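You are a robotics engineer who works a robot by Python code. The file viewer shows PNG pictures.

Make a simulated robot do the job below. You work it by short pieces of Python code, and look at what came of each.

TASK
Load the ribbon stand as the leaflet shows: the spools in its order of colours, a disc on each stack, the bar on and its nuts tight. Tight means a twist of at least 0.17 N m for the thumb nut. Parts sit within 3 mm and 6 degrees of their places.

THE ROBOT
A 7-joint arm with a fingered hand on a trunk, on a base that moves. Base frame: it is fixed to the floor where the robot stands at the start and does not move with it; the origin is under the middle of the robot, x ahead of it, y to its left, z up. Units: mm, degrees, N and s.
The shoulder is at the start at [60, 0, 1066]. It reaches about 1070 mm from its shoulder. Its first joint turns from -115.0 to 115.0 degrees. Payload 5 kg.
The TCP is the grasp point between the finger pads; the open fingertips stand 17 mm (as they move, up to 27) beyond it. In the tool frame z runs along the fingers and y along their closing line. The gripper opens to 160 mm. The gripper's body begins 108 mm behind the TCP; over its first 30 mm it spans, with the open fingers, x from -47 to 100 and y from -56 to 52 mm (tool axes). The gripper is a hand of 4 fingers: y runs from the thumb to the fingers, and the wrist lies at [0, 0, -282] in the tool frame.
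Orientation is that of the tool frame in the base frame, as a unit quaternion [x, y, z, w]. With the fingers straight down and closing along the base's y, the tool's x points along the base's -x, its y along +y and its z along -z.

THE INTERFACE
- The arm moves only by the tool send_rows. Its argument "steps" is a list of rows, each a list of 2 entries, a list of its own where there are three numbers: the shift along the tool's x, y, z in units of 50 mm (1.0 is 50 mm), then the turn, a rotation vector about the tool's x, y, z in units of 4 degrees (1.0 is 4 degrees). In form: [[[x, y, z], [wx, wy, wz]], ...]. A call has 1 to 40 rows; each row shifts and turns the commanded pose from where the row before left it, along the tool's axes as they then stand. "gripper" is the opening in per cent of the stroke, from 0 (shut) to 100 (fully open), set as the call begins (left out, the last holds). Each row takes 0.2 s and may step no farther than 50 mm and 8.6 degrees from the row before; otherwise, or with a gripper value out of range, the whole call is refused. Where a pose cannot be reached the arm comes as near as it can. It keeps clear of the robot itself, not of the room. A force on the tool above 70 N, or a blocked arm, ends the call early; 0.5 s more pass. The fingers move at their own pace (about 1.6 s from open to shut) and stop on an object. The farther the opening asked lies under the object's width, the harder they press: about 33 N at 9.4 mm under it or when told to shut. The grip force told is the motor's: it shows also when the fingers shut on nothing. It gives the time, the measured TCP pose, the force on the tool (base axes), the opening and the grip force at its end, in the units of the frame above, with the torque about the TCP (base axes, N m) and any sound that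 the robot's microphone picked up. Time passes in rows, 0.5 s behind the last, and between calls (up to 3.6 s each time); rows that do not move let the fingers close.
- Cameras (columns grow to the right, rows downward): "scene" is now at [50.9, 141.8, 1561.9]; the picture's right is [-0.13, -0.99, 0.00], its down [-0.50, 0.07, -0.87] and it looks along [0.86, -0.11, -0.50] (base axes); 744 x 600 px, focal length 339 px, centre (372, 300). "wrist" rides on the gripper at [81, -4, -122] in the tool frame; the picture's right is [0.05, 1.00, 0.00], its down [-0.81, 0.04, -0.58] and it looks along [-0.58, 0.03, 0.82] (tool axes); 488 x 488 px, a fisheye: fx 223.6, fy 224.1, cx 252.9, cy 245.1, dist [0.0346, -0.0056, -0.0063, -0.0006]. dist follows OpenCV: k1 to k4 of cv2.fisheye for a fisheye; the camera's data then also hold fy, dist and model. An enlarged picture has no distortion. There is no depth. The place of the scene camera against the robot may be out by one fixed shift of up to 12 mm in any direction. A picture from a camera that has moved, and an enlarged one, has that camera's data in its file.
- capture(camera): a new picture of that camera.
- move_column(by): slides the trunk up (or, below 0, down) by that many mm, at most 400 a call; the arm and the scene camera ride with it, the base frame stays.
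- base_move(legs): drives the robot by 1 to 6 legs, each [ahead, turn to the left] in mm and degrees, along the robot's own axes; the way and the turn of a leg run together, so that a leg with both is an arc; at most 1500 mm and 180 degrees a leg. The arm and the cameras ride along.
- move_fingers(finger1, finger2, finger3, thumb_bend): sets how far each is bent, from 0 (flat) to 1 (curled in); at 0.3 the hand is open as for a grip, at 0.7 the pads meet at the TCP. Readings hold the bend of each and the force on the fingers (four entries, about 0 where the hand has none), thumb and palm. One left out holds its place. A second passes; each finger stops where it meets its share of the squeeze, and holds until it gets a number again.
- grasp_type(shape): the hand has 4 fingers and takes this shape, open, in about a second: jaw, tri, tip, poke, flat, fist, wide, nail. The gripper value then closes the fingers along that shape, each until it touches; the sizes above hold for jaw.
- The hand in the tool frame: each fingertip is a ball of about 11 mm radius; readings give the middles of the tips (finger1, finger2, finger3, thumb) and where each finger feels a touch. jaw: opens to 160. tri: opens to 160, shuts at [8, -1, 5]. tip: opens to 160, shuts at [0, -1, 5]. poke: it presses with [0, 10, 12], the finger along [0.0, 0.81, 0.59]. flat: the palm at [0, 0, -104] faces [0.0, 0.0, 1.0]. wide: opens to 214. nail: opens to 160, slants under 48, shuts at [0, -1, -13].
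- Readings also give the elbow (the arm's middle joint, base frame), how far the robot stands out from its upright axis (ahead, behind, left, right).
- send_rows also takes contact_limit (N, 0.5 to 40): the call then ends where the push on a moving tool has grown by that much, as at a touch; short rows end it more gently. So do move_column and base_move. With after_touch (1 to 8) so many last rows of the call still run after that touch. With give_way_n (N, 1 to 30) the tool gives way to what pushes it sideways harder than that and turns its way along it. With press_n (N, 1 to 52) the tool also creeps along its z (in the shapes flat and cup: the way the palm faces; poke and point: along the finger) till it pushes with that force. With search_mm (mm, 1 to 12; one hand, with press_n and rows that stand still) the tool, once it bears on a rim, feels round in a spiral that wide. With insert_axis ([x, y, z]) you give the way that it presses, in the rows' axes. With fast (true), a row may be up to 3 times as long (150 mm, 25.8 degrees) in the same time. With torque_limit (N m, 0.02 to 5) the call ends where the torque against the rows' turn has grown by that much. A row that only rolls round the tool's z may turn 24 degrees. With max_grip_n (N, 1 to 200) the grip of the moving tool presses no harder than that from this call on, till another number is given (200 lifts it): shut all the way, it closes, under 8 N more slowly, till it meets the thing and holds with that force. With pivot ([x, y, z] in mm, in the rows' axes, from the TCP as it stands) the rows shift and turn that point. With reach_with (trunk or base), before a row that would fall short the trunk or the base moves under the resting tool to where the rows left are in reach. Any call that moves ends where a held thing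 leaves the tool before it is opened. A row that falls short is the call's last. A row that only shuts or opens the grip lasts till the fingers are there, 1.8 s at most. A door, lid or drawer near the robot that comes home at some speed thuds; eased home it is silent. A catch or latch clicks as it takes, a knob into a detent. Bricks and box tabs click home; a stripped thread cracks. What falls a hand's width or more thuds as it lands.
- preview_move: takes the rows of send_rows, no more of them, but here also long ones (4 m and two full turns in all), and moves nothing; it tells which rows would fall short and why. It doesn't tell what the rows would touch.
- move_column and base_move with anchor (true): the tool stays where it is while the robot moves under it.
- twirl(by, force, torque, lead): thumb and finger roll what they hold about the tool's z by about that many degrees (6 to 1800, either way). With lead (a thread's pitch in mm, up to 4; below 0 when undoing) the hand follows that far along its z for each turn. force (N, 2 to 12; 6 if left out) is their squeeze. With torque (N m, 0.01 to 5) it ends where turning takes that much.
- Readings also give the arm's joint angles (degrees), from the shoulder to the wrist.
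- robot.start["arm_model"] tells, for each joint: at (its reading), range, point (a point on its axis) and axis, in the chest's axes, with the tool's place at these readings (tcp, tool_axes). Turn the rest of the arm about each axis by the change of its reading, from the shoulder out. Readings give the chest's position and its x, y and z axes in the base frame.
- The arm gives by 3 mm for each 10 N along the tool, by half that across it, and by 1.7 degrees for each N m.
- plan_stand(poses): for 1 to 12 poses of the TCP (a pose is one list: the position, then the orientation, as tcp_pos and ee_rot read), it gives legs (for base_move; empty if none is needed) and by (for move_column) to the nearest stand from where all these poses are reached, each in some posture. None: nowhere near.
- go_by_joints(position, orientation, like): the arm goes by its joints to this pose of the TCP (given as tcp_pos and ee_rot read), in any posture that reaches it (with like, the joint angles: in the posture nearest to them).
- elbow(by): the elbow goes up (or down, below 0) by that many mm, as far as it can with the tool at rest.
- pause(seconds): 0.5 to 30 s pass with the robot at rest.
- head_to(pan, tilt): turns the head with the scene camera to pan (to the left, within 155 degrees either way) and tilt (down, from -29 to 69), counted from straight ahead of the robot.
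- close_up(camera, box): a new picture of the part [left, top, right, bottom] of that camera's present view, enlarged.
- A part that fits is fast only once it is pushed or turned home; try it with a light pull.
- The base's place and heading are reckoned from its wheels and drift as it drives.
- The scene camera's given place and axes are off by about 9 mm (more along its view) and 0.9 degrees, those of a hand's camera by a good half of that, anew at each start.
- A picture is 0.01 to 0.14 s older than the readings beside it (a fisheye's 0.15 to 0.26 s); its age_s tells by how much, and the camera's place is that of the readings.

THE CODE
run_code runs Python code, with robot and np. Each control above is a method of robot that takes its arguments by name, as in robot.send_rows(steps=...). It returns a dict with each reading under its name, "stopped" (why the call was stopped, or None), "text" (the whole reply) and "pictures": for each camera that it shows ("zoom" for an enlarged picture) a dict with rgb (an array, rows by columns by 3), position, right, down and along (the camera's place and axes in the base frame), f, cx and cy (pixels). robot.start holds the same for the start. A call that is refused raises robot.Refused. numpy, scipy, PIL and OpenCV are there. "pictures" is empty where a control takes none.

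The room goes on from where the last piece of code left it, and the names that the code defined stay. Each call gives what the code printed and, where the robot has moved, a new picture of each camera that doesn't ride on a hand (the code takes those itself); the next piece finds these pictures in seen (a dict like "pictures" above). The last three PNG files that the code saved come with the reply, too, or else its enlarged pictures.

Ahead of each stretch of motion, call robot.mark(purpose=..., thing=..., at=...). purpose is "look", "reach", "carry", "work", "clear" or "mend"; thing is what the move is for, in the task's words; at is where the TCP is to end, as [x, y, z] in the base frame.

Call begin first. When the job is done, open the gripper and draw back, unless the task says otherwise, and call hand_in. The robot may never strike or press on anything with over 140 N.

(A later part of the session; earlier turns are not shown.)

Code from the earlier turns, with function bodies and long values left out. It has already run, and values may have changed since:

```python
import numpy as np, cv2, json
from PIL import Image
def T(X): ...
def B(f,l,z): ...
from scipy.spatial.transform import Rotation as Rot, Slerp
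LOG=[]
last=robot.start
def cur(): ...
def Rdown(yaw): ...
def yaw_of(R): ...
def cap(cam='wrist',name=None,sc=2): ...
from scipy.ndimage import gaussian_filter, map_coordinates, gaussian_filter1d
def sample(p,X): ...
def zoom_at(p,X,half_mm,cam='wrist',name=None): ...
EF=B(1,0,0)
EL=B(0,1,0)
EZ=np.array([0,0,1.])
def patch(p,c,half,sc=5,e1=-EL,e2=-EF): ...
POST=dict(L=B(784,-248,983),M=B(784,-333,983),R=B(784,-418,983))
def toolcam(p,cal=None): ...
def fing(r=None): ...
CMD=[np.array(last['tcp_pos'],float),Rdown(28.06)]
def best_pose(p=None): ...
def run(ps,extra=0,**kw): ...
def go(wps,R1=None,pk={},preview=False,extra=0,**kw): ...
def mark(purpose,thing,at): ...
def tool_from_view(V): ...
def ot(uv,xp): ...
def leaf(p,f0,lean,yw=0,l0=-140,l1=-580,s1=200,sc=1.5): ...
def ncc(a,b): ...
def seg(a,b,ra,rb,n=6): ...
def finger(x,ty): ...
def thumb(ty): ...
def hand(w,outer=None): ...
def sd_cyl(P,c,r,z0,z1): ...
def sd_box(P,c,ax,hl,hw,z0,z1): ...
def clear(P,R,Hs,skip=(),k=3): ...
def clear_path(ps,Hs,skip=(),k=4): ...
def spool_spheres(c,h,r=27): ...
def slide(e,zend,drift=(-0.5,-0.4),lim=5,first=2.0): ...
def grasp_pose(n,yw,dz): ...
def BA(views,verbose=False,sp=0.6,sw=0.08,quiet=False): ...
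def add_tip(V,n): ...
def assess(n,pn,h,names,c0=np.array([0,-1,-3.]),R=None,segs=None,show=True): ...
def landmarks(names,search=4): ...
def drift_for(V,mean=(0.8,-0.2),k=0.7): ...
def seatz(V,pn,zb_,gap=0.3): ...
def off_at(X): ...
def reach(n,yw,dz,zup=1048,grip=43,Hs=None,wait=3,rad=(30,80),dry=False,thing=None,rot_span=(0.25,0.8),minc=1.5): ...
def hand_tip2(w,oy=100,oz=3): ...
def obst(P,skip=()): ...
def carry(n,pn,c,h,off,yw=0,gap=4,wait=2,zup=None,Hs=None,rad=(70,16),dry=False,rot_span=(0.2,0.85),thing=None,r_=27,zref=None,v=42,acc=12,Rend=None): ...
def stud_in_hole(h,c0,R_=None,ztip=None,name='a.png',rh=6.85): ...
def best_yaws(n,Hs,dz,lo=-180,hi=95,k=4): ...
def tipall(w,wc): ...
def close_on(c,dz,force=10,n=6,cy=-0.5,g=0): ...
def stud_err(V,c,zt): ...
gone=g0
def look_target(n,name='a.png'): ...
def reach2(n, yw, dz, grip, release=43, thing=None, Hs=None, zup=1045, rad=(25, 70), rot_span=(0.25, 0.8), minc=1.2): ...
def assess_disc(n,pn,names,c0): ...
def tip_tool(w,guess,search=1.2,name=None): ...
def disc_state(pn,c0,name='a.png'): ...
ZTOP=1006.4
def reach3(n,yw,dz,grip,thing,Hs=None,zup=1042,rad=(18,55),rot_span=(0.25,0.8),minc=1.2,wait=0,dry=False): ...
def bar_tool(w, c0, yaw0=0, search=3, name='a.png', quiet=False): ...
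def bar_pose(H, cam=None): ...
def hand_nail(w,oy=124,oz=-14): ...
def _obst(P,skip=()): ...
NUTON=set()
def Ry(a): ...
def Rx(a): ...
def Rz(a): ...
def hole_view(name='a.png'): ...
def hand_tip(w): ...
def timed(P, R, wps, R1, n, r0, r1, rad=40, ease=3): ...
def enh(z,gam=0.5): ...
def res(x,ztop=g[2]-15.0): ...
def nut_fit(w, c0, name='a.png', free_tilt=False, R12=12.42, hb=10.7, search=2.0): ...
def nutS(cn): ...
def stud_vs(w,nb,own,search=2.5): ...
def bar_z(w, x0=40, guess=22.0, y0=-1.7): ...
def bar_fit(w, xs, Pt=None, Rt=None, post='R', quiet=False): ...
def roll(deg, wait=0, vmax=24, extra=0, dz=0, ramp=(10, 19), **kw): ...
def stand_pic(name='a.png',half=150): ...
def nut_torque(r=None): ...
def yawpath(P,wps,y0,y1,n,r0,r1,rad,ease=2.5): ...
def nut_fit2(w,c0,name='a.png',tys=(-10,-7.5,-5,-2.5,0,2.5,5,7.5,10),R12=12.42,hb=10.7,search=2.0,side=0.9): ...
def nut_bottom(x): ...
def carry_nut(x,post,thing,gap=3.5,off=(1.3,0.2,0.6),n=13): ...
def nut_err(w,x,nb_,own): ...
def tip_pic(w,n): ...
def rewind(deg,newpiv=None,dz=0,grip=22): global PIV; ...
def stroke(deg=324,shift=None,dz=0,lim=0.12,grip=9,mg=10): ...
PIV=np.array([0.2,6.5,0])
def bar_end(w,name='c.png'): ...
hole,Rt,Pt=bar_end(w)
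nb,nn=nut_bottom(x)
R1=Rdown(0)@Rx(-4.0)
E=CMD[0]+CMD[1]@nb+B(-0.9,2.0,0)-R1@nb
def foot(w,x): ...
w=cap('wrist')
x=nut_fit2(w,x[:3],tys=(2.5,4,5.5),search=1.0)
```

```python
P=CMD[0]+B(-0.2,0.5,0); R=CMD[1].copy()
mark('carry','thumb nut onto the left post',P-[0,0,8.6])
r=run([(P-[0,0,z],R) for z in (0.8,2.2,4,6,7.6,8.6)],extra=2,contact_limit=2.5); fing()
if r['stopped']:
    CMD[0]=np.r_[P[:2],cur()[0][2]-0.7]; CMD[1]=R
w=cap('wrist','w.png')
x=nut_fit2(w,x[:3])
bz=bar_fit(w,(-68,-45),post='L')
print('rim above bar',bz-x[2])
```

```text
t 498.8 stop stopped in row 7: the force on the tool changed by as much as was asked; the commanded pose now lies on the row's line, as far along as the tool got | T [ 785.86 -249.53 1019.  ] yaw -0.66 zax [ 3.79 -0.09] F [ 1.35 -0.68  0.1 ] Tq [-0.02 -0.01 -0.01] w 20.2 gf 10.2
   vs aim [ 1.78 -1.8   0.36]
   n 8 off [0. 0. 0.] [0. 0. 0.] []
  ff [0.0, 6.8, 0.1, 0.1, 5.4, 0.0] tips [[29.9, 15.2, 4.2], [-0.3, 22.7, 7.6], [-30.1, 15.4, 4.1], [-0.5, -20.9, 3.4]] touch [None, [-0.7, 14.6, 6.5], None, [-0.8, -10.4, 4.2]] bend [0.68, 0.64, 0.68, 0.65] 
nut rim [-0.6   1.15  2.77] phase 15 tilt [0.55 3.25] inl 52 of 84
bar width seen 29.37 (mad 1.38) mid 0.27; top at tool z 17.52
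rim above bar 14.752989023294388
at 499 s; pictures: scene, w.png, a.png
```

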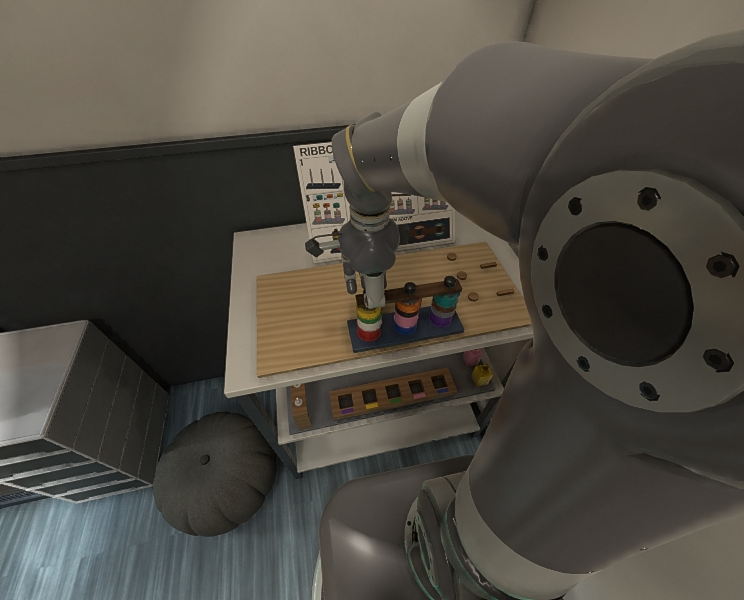

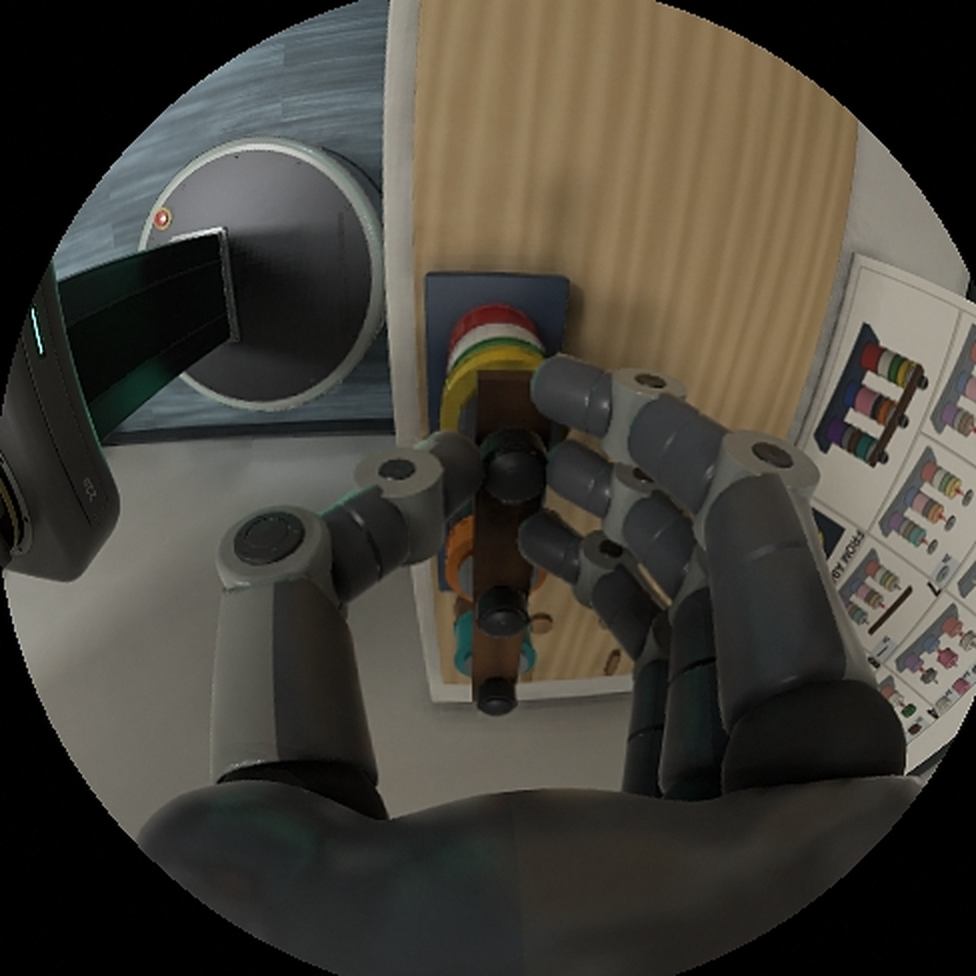

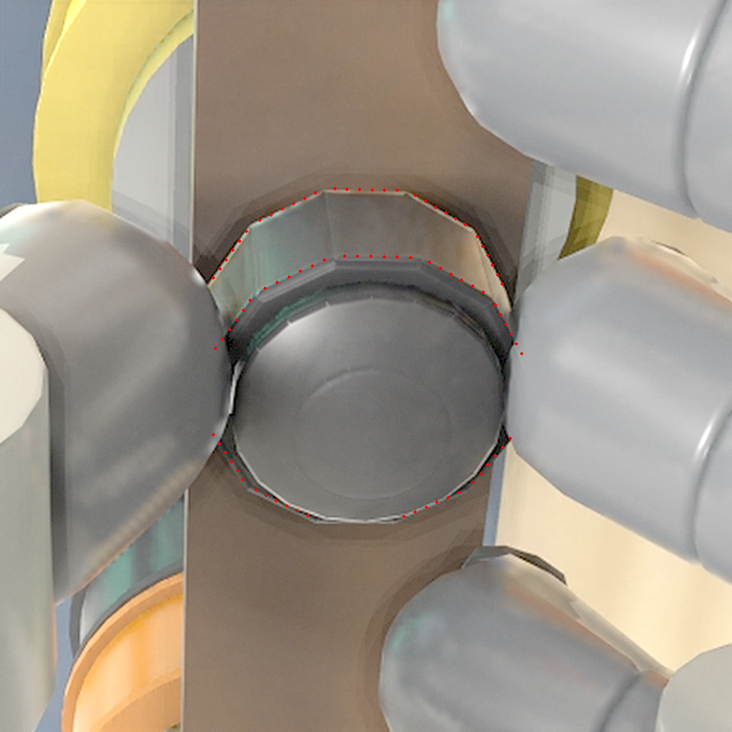

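```python
for xs in ((-68,-58),(-60,-50),(-50,-40),(-30,-18),(-24,-14),(14,22),(16,26)):
    print(xs,end=' '); bar_fit(w,xs,post='L')
print(T(CMD[0]))
for r_ in LOG[-48:]:
    R_=Rot.from_quat(r_['ee_rot']).as_matrix()
    print(r_['clock'],T(r_['tcp_pos']),'yaw %.0f'%yaw_of(R_),np.round(T(R_[:,2])[:2]*57.3,1),'F',T(r_['wrist_force']),'Tz',r_['wrist_torque'][2],r_['gripper_width'],(r_['stopped'] or '')[:30])
```

```text
(-68, -58) bar width seen 28.19 (mad 0.23) mid -0.58; top at tool z 23.35
(-60, -50) bar width seen 28.33 (mad 1.79) mid -0.29; top at tool z 22.63
(-50, -40) bar width seen 27.22 (mad 1.47) mid -0.70; top at tool z 28.52
(-30, -18) bar width seen 28.18 (mad 1.16) mid 0.65; top at tool z 23.40
(-24, -14) bar width seen 26.71 (mad 0.72) mid 1.88; top at tool z 31.38
(14, 22) bar width seen 28.22 (mad 1.60) mid 0.71; top at tool z 23.20
(16, 26) bar width seen 24.72 (mad 0.22) mid -0.94; top at tool z 43.70
[ 784.08 -247.73 1018.3 ]
390.1 [ 788.15 -421.25 1015.9 ] yaw 123 [0.1 0.1] F [-0.4  -0.58 -0.4 ] Tz -0.01 35.8 
395.1 [ 790.17 -420.94 1017.  ] yaw 158 [0.4 0.4] F [3.48 0.65 1.3 ] Tz 0.1 16.4 
396.7 [ 790.76 -422.92 1015.2 ] yaw 158 [0.1 0.1] F [-0.39  0.14 -0.7 ] Tz 0.01 35.5 
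398.6 [ 789.25 -419.82 1015.5 ] yaw -157 [-0.1  0.2] F [ 0.57 -1.12 -0.6 ] Tz 0.01 35.5 
400.7 [ 791.17 -418.59 1014.1 ] yaw -157 [-0.1  0.3] F [5.29 4.01 1.2 ] Tz 0.01 9.3 
401.4 [ 794.94 -418.75 1013.9 ] yaw -157 [-0.2  0.3] F [4.01 1.25 0.  ] Tz -0.01 6.8 
406.7 [ 794.48 -422.8  1012.7 ] yaw 171 [-0.1  0.3] F [ 1.89  0.64 -0.6 ] Tz 0.19 4.8 stopped in row 12: the torque 
407.7 [ 793.61 -423.17 1014.2 ] yaw 166 [0.1 0.1] F [ 1.44 -2.68  1.4 ] Tz 0.19 4.5 
409.4 [ 793.83 -426.23 1015.2 ] yaw 156 [-0.2  0.2] F [ 0.45 -2.   -0.2 ] Tz 0.25 3.0 stopped in row 4: the torque g
410.9 [ 793.75 -425.81 1015.1 ] yaw 156 [-0.1  0.2] F [0.03 0.58 0.1 ] Tz -0.01 45.6 
414.8 [ 797.8  -141.47  889.4 ] yaw -1 [-0.4  0.2] F [ 0.64  0.41 -0.1 ] Tz 0.05 43.6 
415.6 [ 797.81 -140.39  880.9 ] yaw 14 [-0.2  0. ] F [-0.86  0.34  0.  ] Tz 0.0 43.6 
417.3 [ 797.79 -140.25  881.  ] yaw 14 [-0.2  0. ] F [-0.06 -0.08  0.7 ] Tz 0.0 18.4 
420.9 [ 781.68 -334.04 1027.1 ] yaw -0 [8.5 0.2] F [ 0.47 -0.2   0.2 ] Tz 0.02 17.0 
421.8 [ 785.36 -334.87 1027.6 ] yaw -1 [3.7 0.3] F [ 0.38 -0.5   0.1 ] Tz -0.02 17.1 
422.2 [ 787.32 -335.36 1026.1 ] yaw -1 [2.8 0.4] F [ 0.3  -0.09 -0.7 ] Tz 0.01 17.1 
424.0 [ 785.63 -333.23 1019.4 ] yaw -1 [2.8 0.4] F [-0.33  2.17  0.  ] Tz 0.0 17.2 stopped in row 6: the force on
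424.6 [ 786.1  -333.07 1019.1 ] yaw -1 [ 0.2 -0. ] F [1.17 0.65 1.  ] Tz 0.02 17.5 
427.1 [ 788.36 -334.74 1017.7 ] yaw 171 [0.2 0.3] F [ 3.45 -1.15  0.7 ] Tz 0.0 17.0 
427.8 [ 787.53 -334.53 1016.8 ] yaw 171 [0.1 0.4] F [-0.32 -0.99  0.5 ] Tz 0.01 22.2 
431.7 [ 785.46 -333.84 1016.4 ] yaw 135 [-0.4  0.1] F [-0.09 -0.66  0.7 ] Tz 0.02 35.6 
432.4 [ 789.45 -335.97 1017.4 ] yaw 135 [-0.1  0.3] F [-0.84  1.79  1.1 ] Tz 0.04 22.1 
436.2 [ 790.44 -337.01 1016.8 ] yaw 171 [-0.1  0.3] F [ 0.56  0.46 -0.7 ] Tz -0.02 19.9 
437.6 [ 790.49 -336.93 1016.6 ] yaw 171 [-0.1  0.3] F [ 0.13 -1.06  0.4 ] Tz 0.0 35.2 
441.3 [ 787.25 -336.53 1016.5 ] yaw 135 [-0.4  0.2] F [-0.52  0.48 -0.3 ] Tz 0.0 35.5 
446.6 [ 789.39 -336.77 1014.4 ] yaw 171 [-0.3  0.1] F [-0.36 -0.36 -0.4 ] Tz 0.04 19.2 
448.4 [ 788.12 -335.79 1017.3 ] yaw 171 [-0.2  0.2] F [ 0.    0.36 -0.3 ] Tz -0.02 35.9 
452.1 [ 788.14 -336.65 1015.9 ] yaw 135 [-0.5  0.2] F [ 0.36 -0.36 -0.4 ] Tz 0.01 36.5 
457.1 [ 789.65 -335.86 1016.1 ] yaw 171 [-0.3  0.4] F [3.95 1.17 0.1 ] Tz 0.03 18.3 
458.6 [ 788.91 -337.3  1016.  ] yaw 171 [-0.1  0.2] F [-0.5   0.34  0.2 ] Tz -0.01 35.1 
462.3 [ 789.42 -336.55 1017.1 ] yaw 135 [-0.1  0.2] F [-1.33 -0.18 -0.4 ] Tz -0.01 35.3 
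463.6 [ 790.21 -337.7  1016.5 ] yaw 135 [-0.3  0.3] F [ 0.85 -1.06  0.4 ] Tz 0.03 18.8 
467.5 [ 789.93 -335.81 1016.1 ] yaw 171 [-0.2  0.5] F [2.64 0.49 0.2 ] Tz 0.03 15.9 
468.9 [ 789.54 -335.67 1014.8 ] yaw 171 [-0.1  0.5] F [ 0.34  0.5  -0.2 ] Tz -0.04 34.9 
471.9 [ 787.11 -336.91 1014.2 ] yaw 61 [-0.2  0.1] F [-0.31 -0.27 -0.1 ] Tz 0.03 35.1 
476.2 [ 786.07 -331.35 1016.  ] yaw -101 [-0.5  0.3] F [-1.63  2.57  0.5 ] Tz 0.04 17.3 stopped in row 15: the torque 
476.5 [ 786.35 -331.3  1015.7 ] yaw -101 [-0.5  0.3] F [-4.12  3.19  2.5 ] Tz 0.04 17.3 
479.2 [ 790.15 -333.18 1015.8 ] yaw -145 [-0.3  0.2] F [-0.19  0.25  1.2 ] Tz 0.14 17.0 stopped in row 8: the torque g
480.6 [ 792.57 -333.01 1014.4 ] yaw -145 [-0.4  0.1] F [-1.28  2.21  2.7 ] Tz 0.14 13.4 
483.4 [ 793.71 -334.53 1015.9 ] yaw -170 [-0.1 -0.1] F [-0.73  1.23  1.7 ] Tz 0.19 10.8 stopped in row 9: the torque g
485.1 [ 794.79 -334.9  1016.4 ] yaw -180 [ 0. -0.] F [ 0.27 -0.31  1.8 ] Tz 0.34 8.7 stopped in row 4: the torque g
486.6 [ 794.68 -335.07 1015.9 ] yaw -180 [-0.2  0.1] F [-0.03  0.14 -0.2 ] Tz 0.0 44.8 
490.3 [796.44 -31.95 887.7 ] yaw -1 [-0.2  0.2] F [ 0.07 -0.78 -0.2 ] Tz 0.0 44.5 
491.1 [795.74 -30.14 881.9 ] yaw 15 [0.  0.2] F [ 0.45  0.3  -0.1 ] Tz -0.01 44.5 
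492.7 [795.66 -30.08 882.2 ] yaw 15 [-0.1  0.2] F [-0.63  0.67 -0.2 ] Tz 0.0 21.0 
496.4 [ 788.08 -252.13 1026.9 ] yaw -0 [2.9 0.2] F [0.34 0.5  0.  ] Tz 0.01 20.1 
497.0 [ 786.53 -249.62 1025.9 ] yaw -1 [ 3.8 -0.1] F [ 0.3  -0.45 -1.1 ] Tz -0.02 20.2 
498.8 [ 785.86 -249.53 1019.  ] yaw -1 [ 3.8 -0.1] F [ 1.35 -0.68  0.1 ] Tz -0.01 20.2 stopped in row 7: the force on
at 499 s; pictures: 1135_zoom.png, 1136_zoom.png, 1137_zoom.png
```

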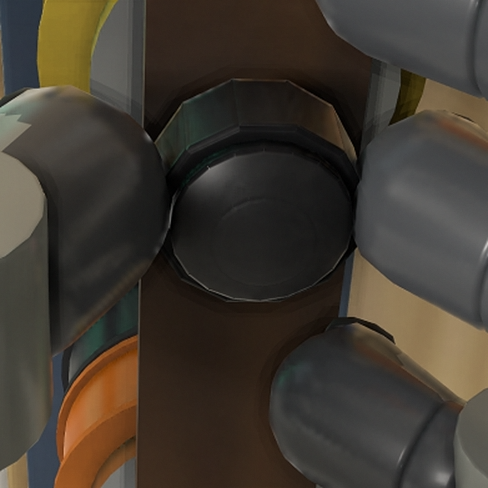

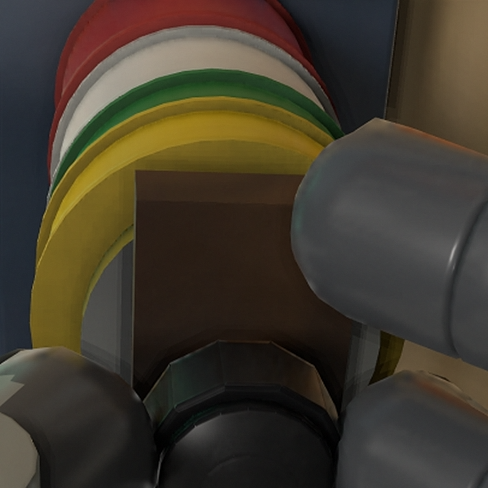

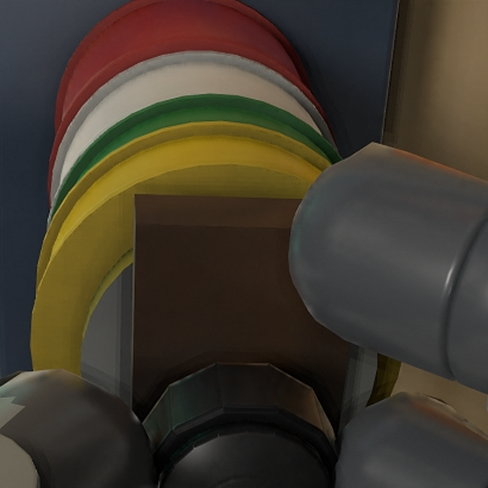

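```python
c=np.array([-0.5,1.0,7.0]); R1=Rdown(0)
P1=CMD[0]+CMD[1]@c-R1@c-[0,0,1.2]
mark('work','thumb nut on the left post',P1-[0,0,1])
r=run([(P1,R1)]); fing()
PIV=np.array([-0.4,1.0,0.])
if np.linalg.norm(r['wrist_force'])<4:
    r=roll(162-last['joint angles'][6],dz=1.0,torque_limit=0.15); fing()
w=cap('wrist','w.png')
x=nut_fit2(w,x[:3])
for xs in ((-68,-45),(-60,-48),(-45,-30)): bz=bar_fit(w,xs,post='L')
```

```text
t 499.4 stop None | T [ 787.09 -249.15 1019.7 ] yaw -0.61 zax [ 0.15 -0.05] F [ 2.35 -0.64  1.2 ] Tq [ 0.02 -0.04 -0.02] w 19.5 gf 10.0
   n 1 off [ 2.52 -1.42  2.51] [-0.05 -0.15 -0.61] []
  ff [0.0, 7.2, 0.0, 0.1, 5.5, 0.0] tips [[29.9, 15.2, 4.2], [0.4, 22.0, 6.4], [-30.1, 15.4, 4.1], [0.3, -21.6, 4.3]] touch [None, [-1.2, 14.3, 6.3], None, [-0.8, -11.7, 4.7]] bend [0.68, 0.65, 0.68, 0.65] 
t 501.7 stop None | T [ 788.07 -250.91 1019.7 ] yaw -177.22 zax [ 0.16 -0.04] F [ 1.69 -2.49  0.9 ] Tq [-0.   -0.02  0.04] w 19.9 gf 10.0
   turned 176 j7 162.1 Tz 0.04 []
  ff [0.1, 6.3, 0.1, 0.0, 7.8, 0.0] tips [[29.9, 15.2, 4.2], [-0.5, 20.4, 5.7], [-30.1, 15.4, 4.1], [0.3, -21.6, 4.3]] touch [None, [-0.5, 12.7, 6.3], None, [-1.4, -12.3, 3.9]] bend [0.68, 0.65, 0.68, 0.65] 
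nut rim [ 0.24 -0.1   2.  ] phase 14 tilt [ 0.65 -0.18] inl 68 of 84
bar width seen 28.42 (mad 0.06) mid -1.72; top at tool z 22.06
bar width seen 28.38 (mad 0.02) mid -1.57; top at tool z 22.26
bar width seen 28.37 (mad 0.04) mid -0.83; top at tool z 22.31
at 502 s; pictures: scene, w.png, a.png
```

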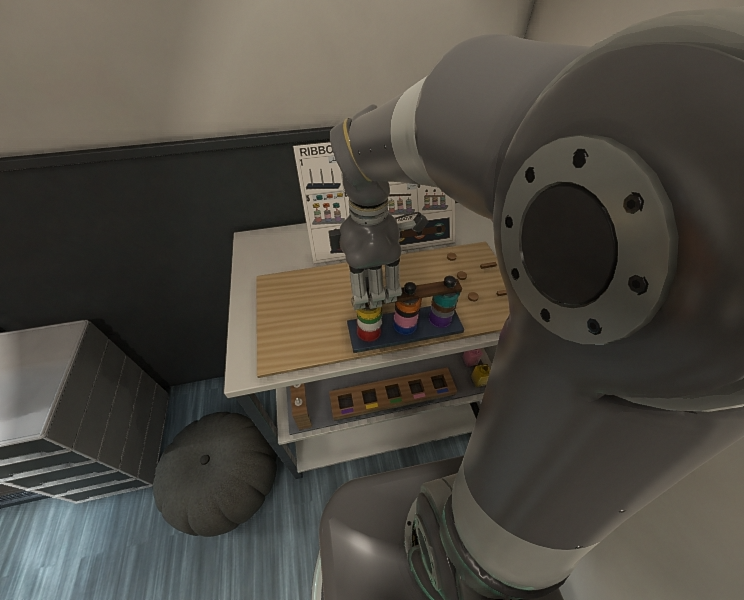

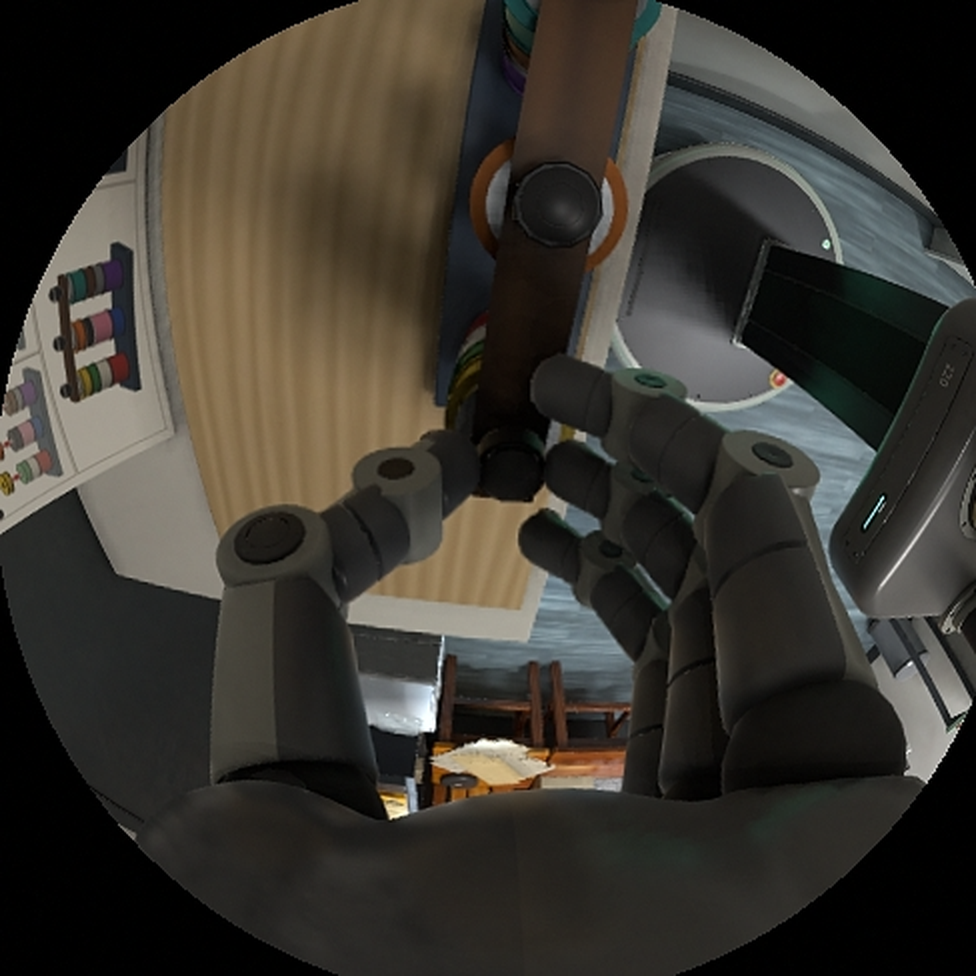

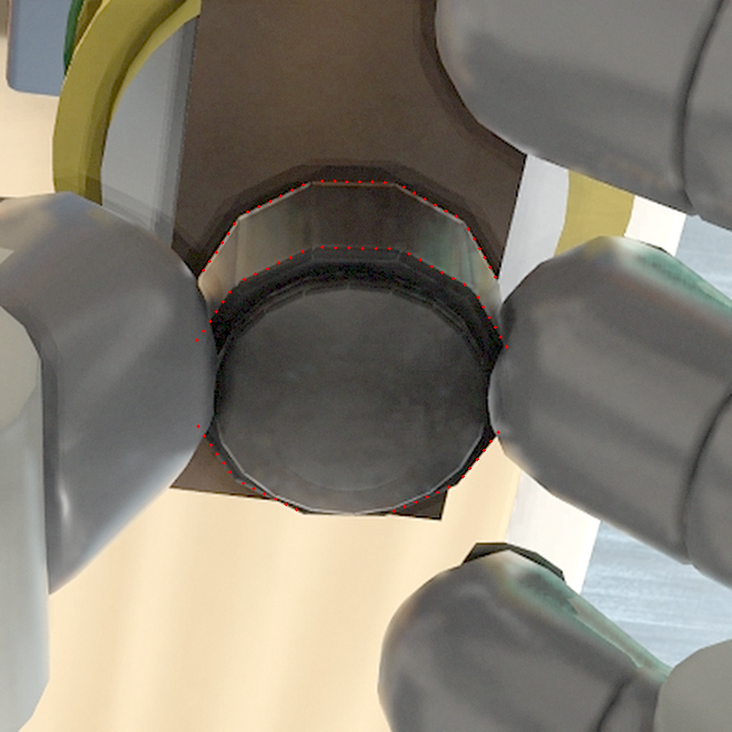

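```python
PIV=np.array([0.5,-0.3,0.])
r=rewind(324,[0,1.5,0]); fing()
w=cap('wrist','w.png')
x=nut_fit2(w,np.array([0,1.5,2.0]),search=3.0)
for xs in ((-68,-45),(-60,-48)): bz=bar_fit(w,xs,post='L')
print(T(CMD[0]),yaw_of(CMD[1]))
```

```text
t 502.3 stop None | T [ 790.4  -250.69 1017.2 ] yaw -177.12 zax [-0.04 -0.16] F [-0.08  0.06  0.4 ] Tq [-0.01  0.03 -0.03] w 23.0 gf 0.1
   n 1 off [ 1.98 -1.84  1.01] [-0.16  0.04 -0.62] []
t 506.0 stop None | T [ 790.38 -252.49 1017.  ] yaw 147.06 zax [-0.2  -0.16] F [-0.62 -0.55 -0.1 ] Tq [ 0.02 -0.   -0.02] w 36.1 gf 0.1
   turned -324 j7 -162.2 Tz -0.02 []
  ff [0.0, 0.0, 0.0, 0.2, 0.0, 0.1] tips [[29.6, 27.7, 5.6], [0.5, 29.1, 5.9], [-30.7, 27.9, 5.2], [0.3, -30.4, 4.5]] touch None bend [0.61, 0.61, 0.62, 0.61] 
nut rim [1.2  1.37 1.28] phase 4 tilt [ 0.94 -0.16] inl 54 of 60
bar width seen 26.09 (mad 1.66) mid 1.03; top at tool z 32.35
bar width seen 24.80 (mad 1.46) mid 0.38; top at tool z 40.44
[ 788.18 -249.75 1016.19] 147.49999999999994
at 506 s; pictures: scene, w.png, a.png
```

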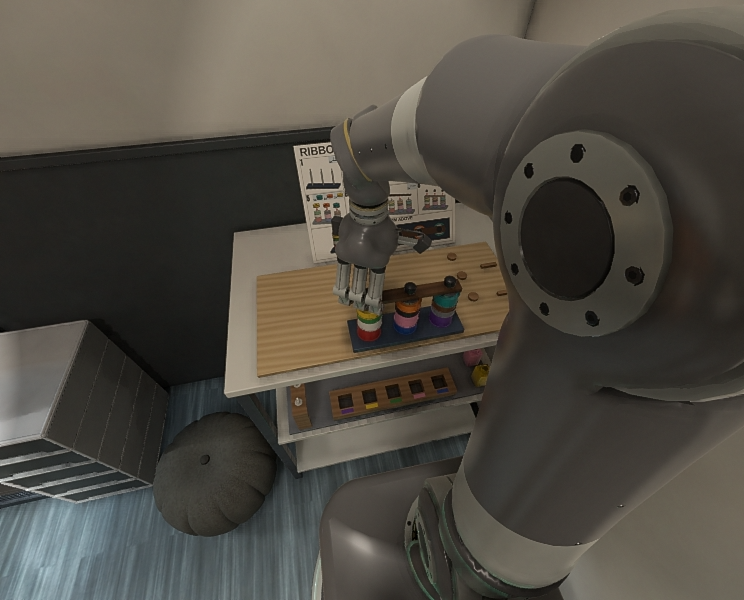

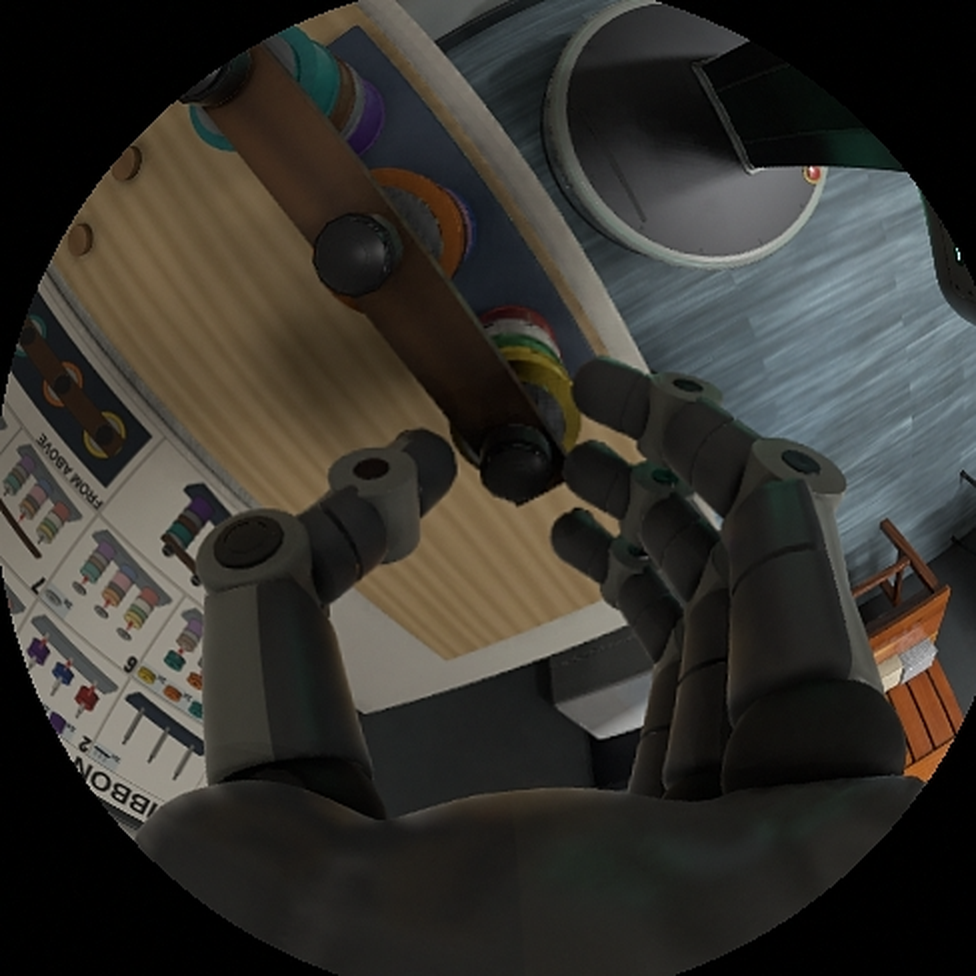

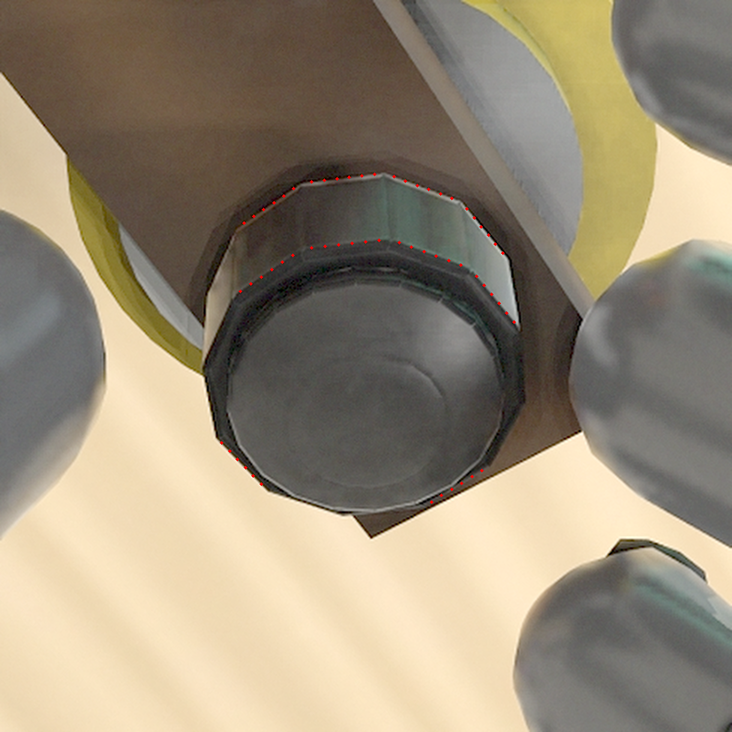

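```python
PIV=np.array([0.2,1.4,0.])
r=stroke(324,shift=[0.8,0,0],dz=0.6)
w=cap('wrist','w.png')
x=nut_fit2(w,np.array([0.2,1.5,1.8]),search=3.0)
for xs in ((-68,-45),(-60,-48)): bz=bar_fit(w,xs,post='L')
print('rim above bar',bz-x[2],T(CMD[0]),yaw_of(CMD[1]))
```

```text
t 507.7 stop None | T [ 790.68 -252.58 1016.6 ] yaw 146.73 zax [-0.22 -0.04] F [ 0.18 -0.97 -0.5 ] Tq [ 0.01  0.   -0.02] w 19.8 gf 9.8
   n 1 off [ 2.93 -2.15  0.41] [-0.05  0.22 -0.77] []
t 511.9 stop None | T [ 788.49 -250.47 1017.2 ] yaw -177.12 zax [-0.21  0.14] F [-0.49 -1.24 -0.8 ] Tq [-0.04  0.04  0.01] w 17.4 gf 10.3
   turned 324 j7 161.8 Tz 0.01 []
  ff [0.1, 5.9, 0.1, 0.0, 6.1, 0.0] tips [[29.8, 13.0, 4.9], [0.2, 20.8, 7.0], [-30.8, 16.3, 5.2], [0.4, -21.3, 4.0]] touch [None, [-0.7, 13.4, 7.6], None, [-0.6, -10.6, 3.6]] bend [0.69, 0.64, 0.68, 0.65] 
nut rim [0.63 0.93 2.43] phase 6 tilt [0.17 0.13] inl 59 of 66
bar width seen 28.27 (mad 0.03) mid -0.37; top at tool z 21.04
bar width seen 28.26 (mad 0.02) mid -0.28; top at tool z 21.09
rim above bar 18.652069755660072 [ 787.85 -249.56 1015.59] -176.50000000000003
at 512 s; pictures: scene, w.png, a.png
```

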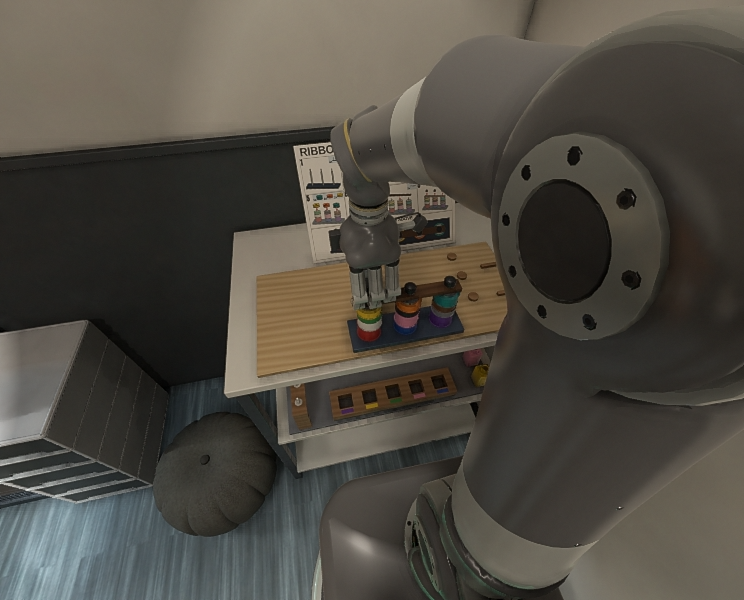

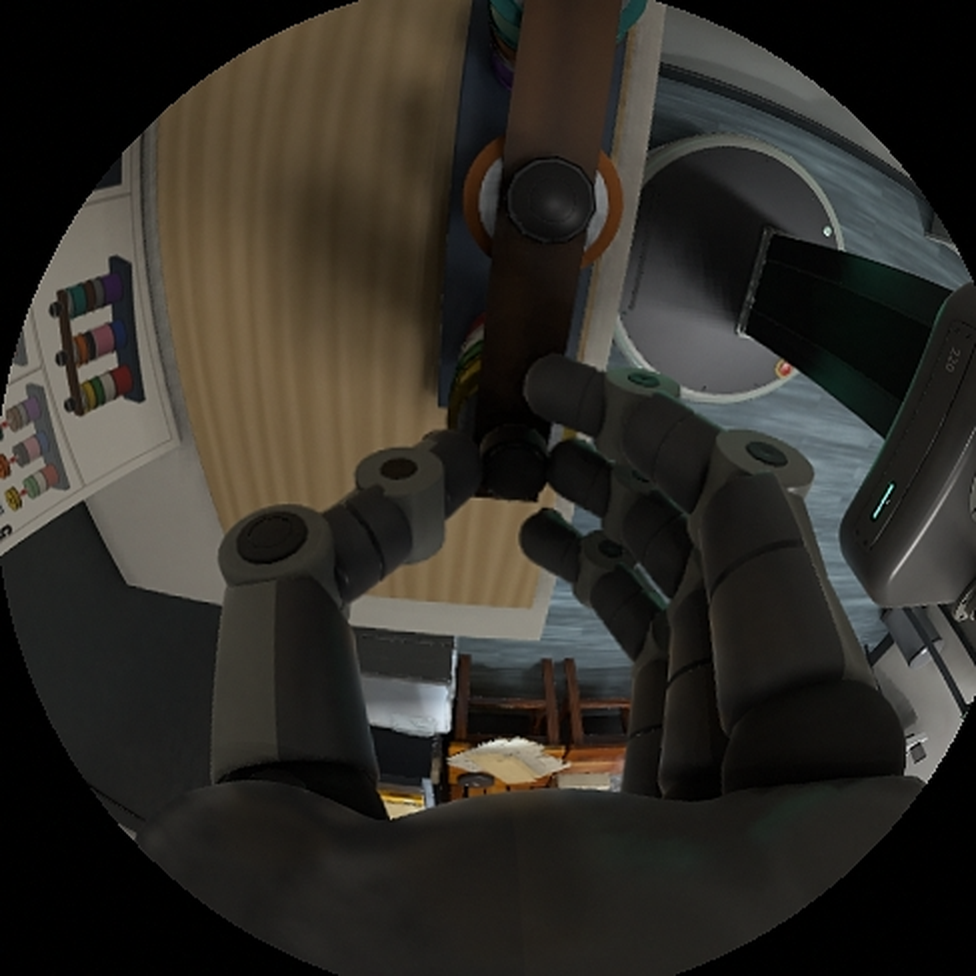

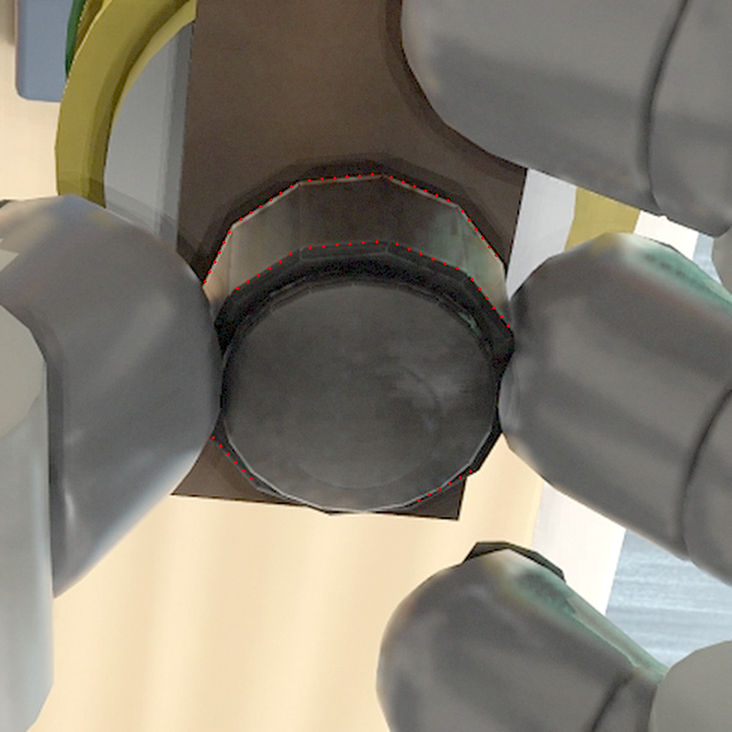

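```python
PIV=np.array([0.5,1.1,0.])
for k in range(2):
    r=rewind(324,[0.2,1.5,0] if k==0 else None)
    r=stroke(324,dz=0.15,lim=0.10)
    if r['stopped'] or np.linalg.norm(r['wrist_force'][:2])>3.5: break
w=cap('wrist','w.png')
x=nut_fit2(w,np.array([0.2,1.5,3.4]),search=3.0)
for xs in ((-68,-45),(-60,-48)): bz=bar_fit(w,xs,post='L')
print('rim above bar',bz-x[2],T(CMD[0]),yaw_of(CMD[1]))
```

```text
t 513.7 stop None | T [ 789.93 -250.49 1017.8 ] yaw -177.12 zax [-0.06  0.1 ] F [-0.3   0.81  0.6 ] Tq [0.01 0.   0.01] w 34.5 gf 0.1
   n 1 off [ 1.66 -0.66  2.21] [ 0.1   0.06 -0.62] []
t 517.5 stop None | T [ 790.06 -253.13 1018.  ] yaw 147.06 zax [-0.11 -0.02] F [ 0.81  0.3  -0.2 ] Tq [-0.04  0.04  0.  ] w 34.5 gf 0.0
   turned -324 j7 -162.4 Tz 0.00 []
t 522.5 stop None | T [ 789.44 -249.79 1017.1 ] yaw -177.22 zax [-0.2  -0.11] F [-0.63  0.31  1.  ] Tq [-0.02 -0.02  0.06] w 15.9 gf 2.8
   turned 324 j7 161.9 Tz 0.06 []
  ff [0.0, 3.9, 0.0, 0.0, 4.2, 0.0] tips [[29.9, 14.3, 5.7], [0.1, 23.5, 7.4], [-29.6, 14.0, 4.7], [-0.1, -20.5, 3.9]] touch [None, [-0.2, 14.1, 7.2], None, [0.1, -10.7, 5.1]] bend [0.69, 0.64, 0.69, 0.66] 
t 523.9 stop None | T [ 789.38 -249.87 1017.  ] yaw -177.12 zax [-0.16  0.04] F [-1.12  1.01  0.6 ] Tq [ 0.01 -0.01  0.03] w 33.9 gf 0.1
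   n 1 off [ 1.11 -0.04  1.56] [ 0.04  0.16 -0.62] []
t 527.6 stop None | T [ 789.54 -250.35 1017.4 ] yaw 147.06 zax [-0.29 -0.29] F [-0.75  0.15  0.9 ] Tq [-0.02  0.03  0.02] w 33.9 gf 0.1
   turned -324 j7 -162.2 Tz 0.02 []
t 532.4 stop None | T [ 789.63 -250.04 1017.4 ] yaw -177.38 zax [-0.41  0.03] F [-0.9   1.34  0.1 ] Tq [0.01 0.01 0.02] w 18.8 gf 10.0
   turned 324 j7 161.8 Tz 0.02 []
  ff [0.0, 6.2, 0.0, 0.0, 5.5, 0.0] tips [[31.1, 13.7, 4.7], [-0.5, 21.8, 6.9], [-30.1, 14.2, 5.9], [0.6, -21.1, 2.8]] touch [None, [-1.1, 14.4, 6.9], None, [0.3, -11.1, 5.1]] bend [0.69, 0.64, 0.68, 0.65] 
nut rim [0.2  0.77 3.66] phase 18 tilt [ 0.54 -0.15] inl 65 of 84
bar width seen 28.19 (mad 0.29) mid -2.18; top at tool z 20.99
bar width seen 28.18 (mad 0.04) mid -2.61; top at tool z 21.04
rim above bar 17.376811966605832 [ 788.27 -249.83 1015.29] -176.50000000000003
at 532 s; pictures: scene, w.png, a.png
```

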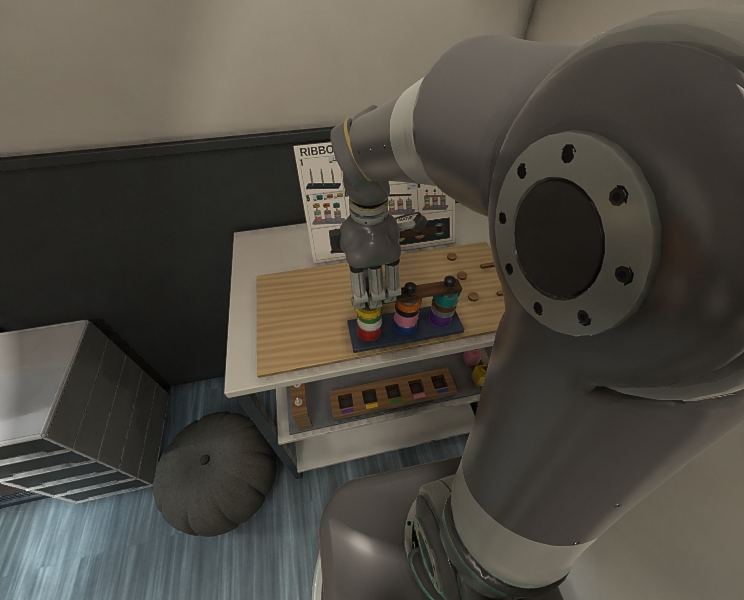

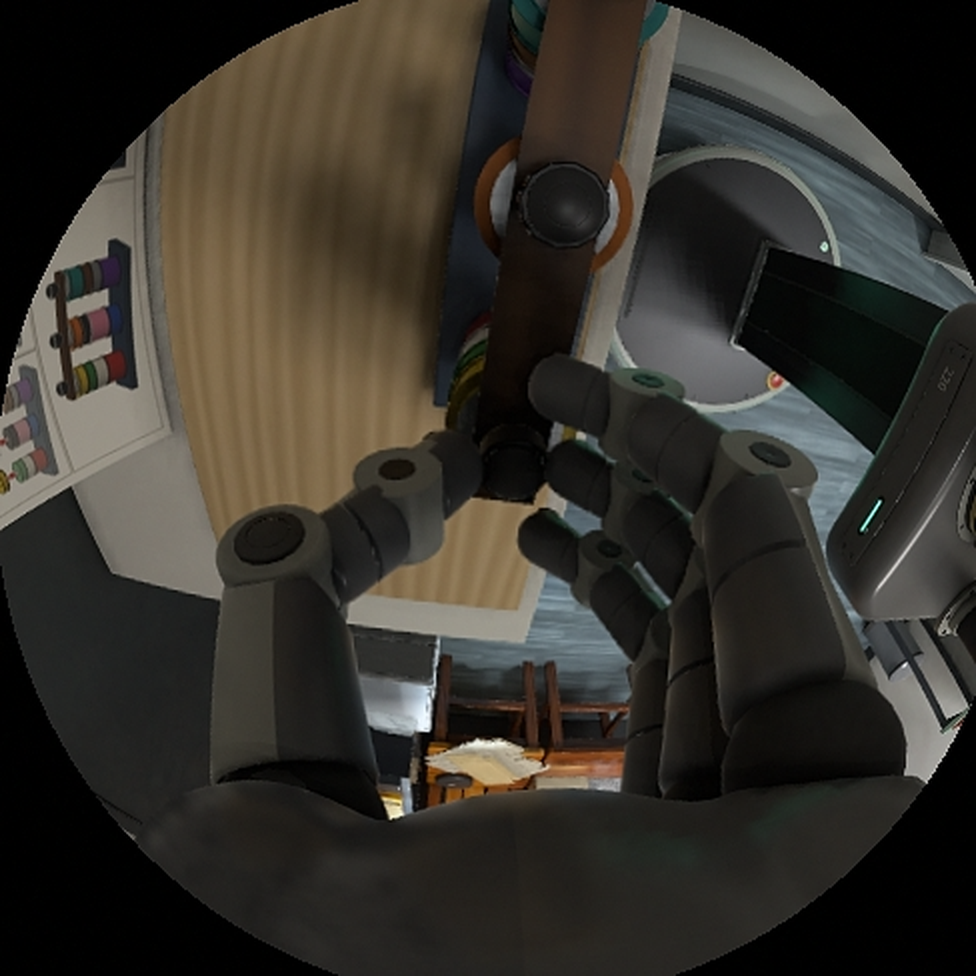

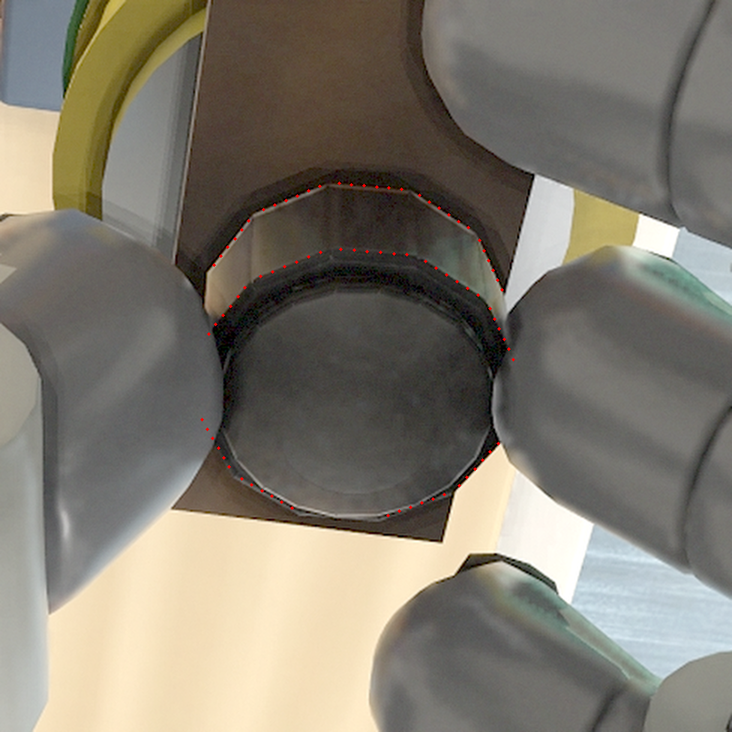

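```python
r=rewind(324)
r=stroke(324,dz=0.2,lim=0.09)
print('torque',nut_torque())
w=cap('wrist','w.png')
x=nut_fit2(w,np.array([0.2,1.2,4.2]),search=3.0)
for xs in ((-68,-45),(-60,-48)): bz=bar_fit(w,xs,post='L')
print('rim above bar',bz-x[2],T(CMD[0]),yaw_of(CMD[1]))
```

```text
t 533.8 stop None | T [ 788.17 -251.11 1018.  ] yaw -177.12 zax [-0.31  0.09] F [ 0.03 -0.14 -0.6 ] Tq [-0.02  0.03  0.01] w 35.3 gf 0.2
   n 1 off [-0.09 -1.27  2.71] [ 0.09  0.31 -0.62] []
t 537.5 stop None | T [ 788.85 -252.42 1018.3 ] yaw 147.22 zax [0.09 0.14] F [ 0.72 -0.01 -0.3 ] Tq [-0.01  0.01  0.01] w 34.9 gf 0.0
   turned -324 j7 -162.7 Tz 0.01 []
t 542.2 stop None | T [ 789.68 -250.32 1016.8 ] yaw -177.27 zax [-0.16  0.04] F [0.89 0.24 0.5 ] Tq [-0.04  0.    0.02] w 17.2 gf 9.5
   turned 324 j7 161.7 Tz 0.02 []
  ff [0.1, 6.1, 0.0, 0.1, 6.7, 0.0] tips [[30.0, 16.5, 5.8], [0.0, 23.2, 7.4], [-30.1, 9.7, 4.2], [-0.2, -21.3, 3.1]] touch [None, [-0.4, 13.3, 7.5], None, [-0.2, -9.5, 6.0]] bend [0.68, 0.64, 0.7, 0.65] 
torque 0.020113777020615543
nut rim [-0.26  1.29  5.13] phase 10 tilt [0.21 0.14] inl 57 of 66
bar width seen 28.10 (mad 0.05) mid -1.60; top at tool z 21.05
bar width seen 28.12 (mad 0.04) mid -1.50; top at tool z 20.95
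rim above bar 15.821236546664974 [ 788.27 -249.83 1015.09] -176.50000000000003
at 542 s; pictures: scene, w.png, a.png
```

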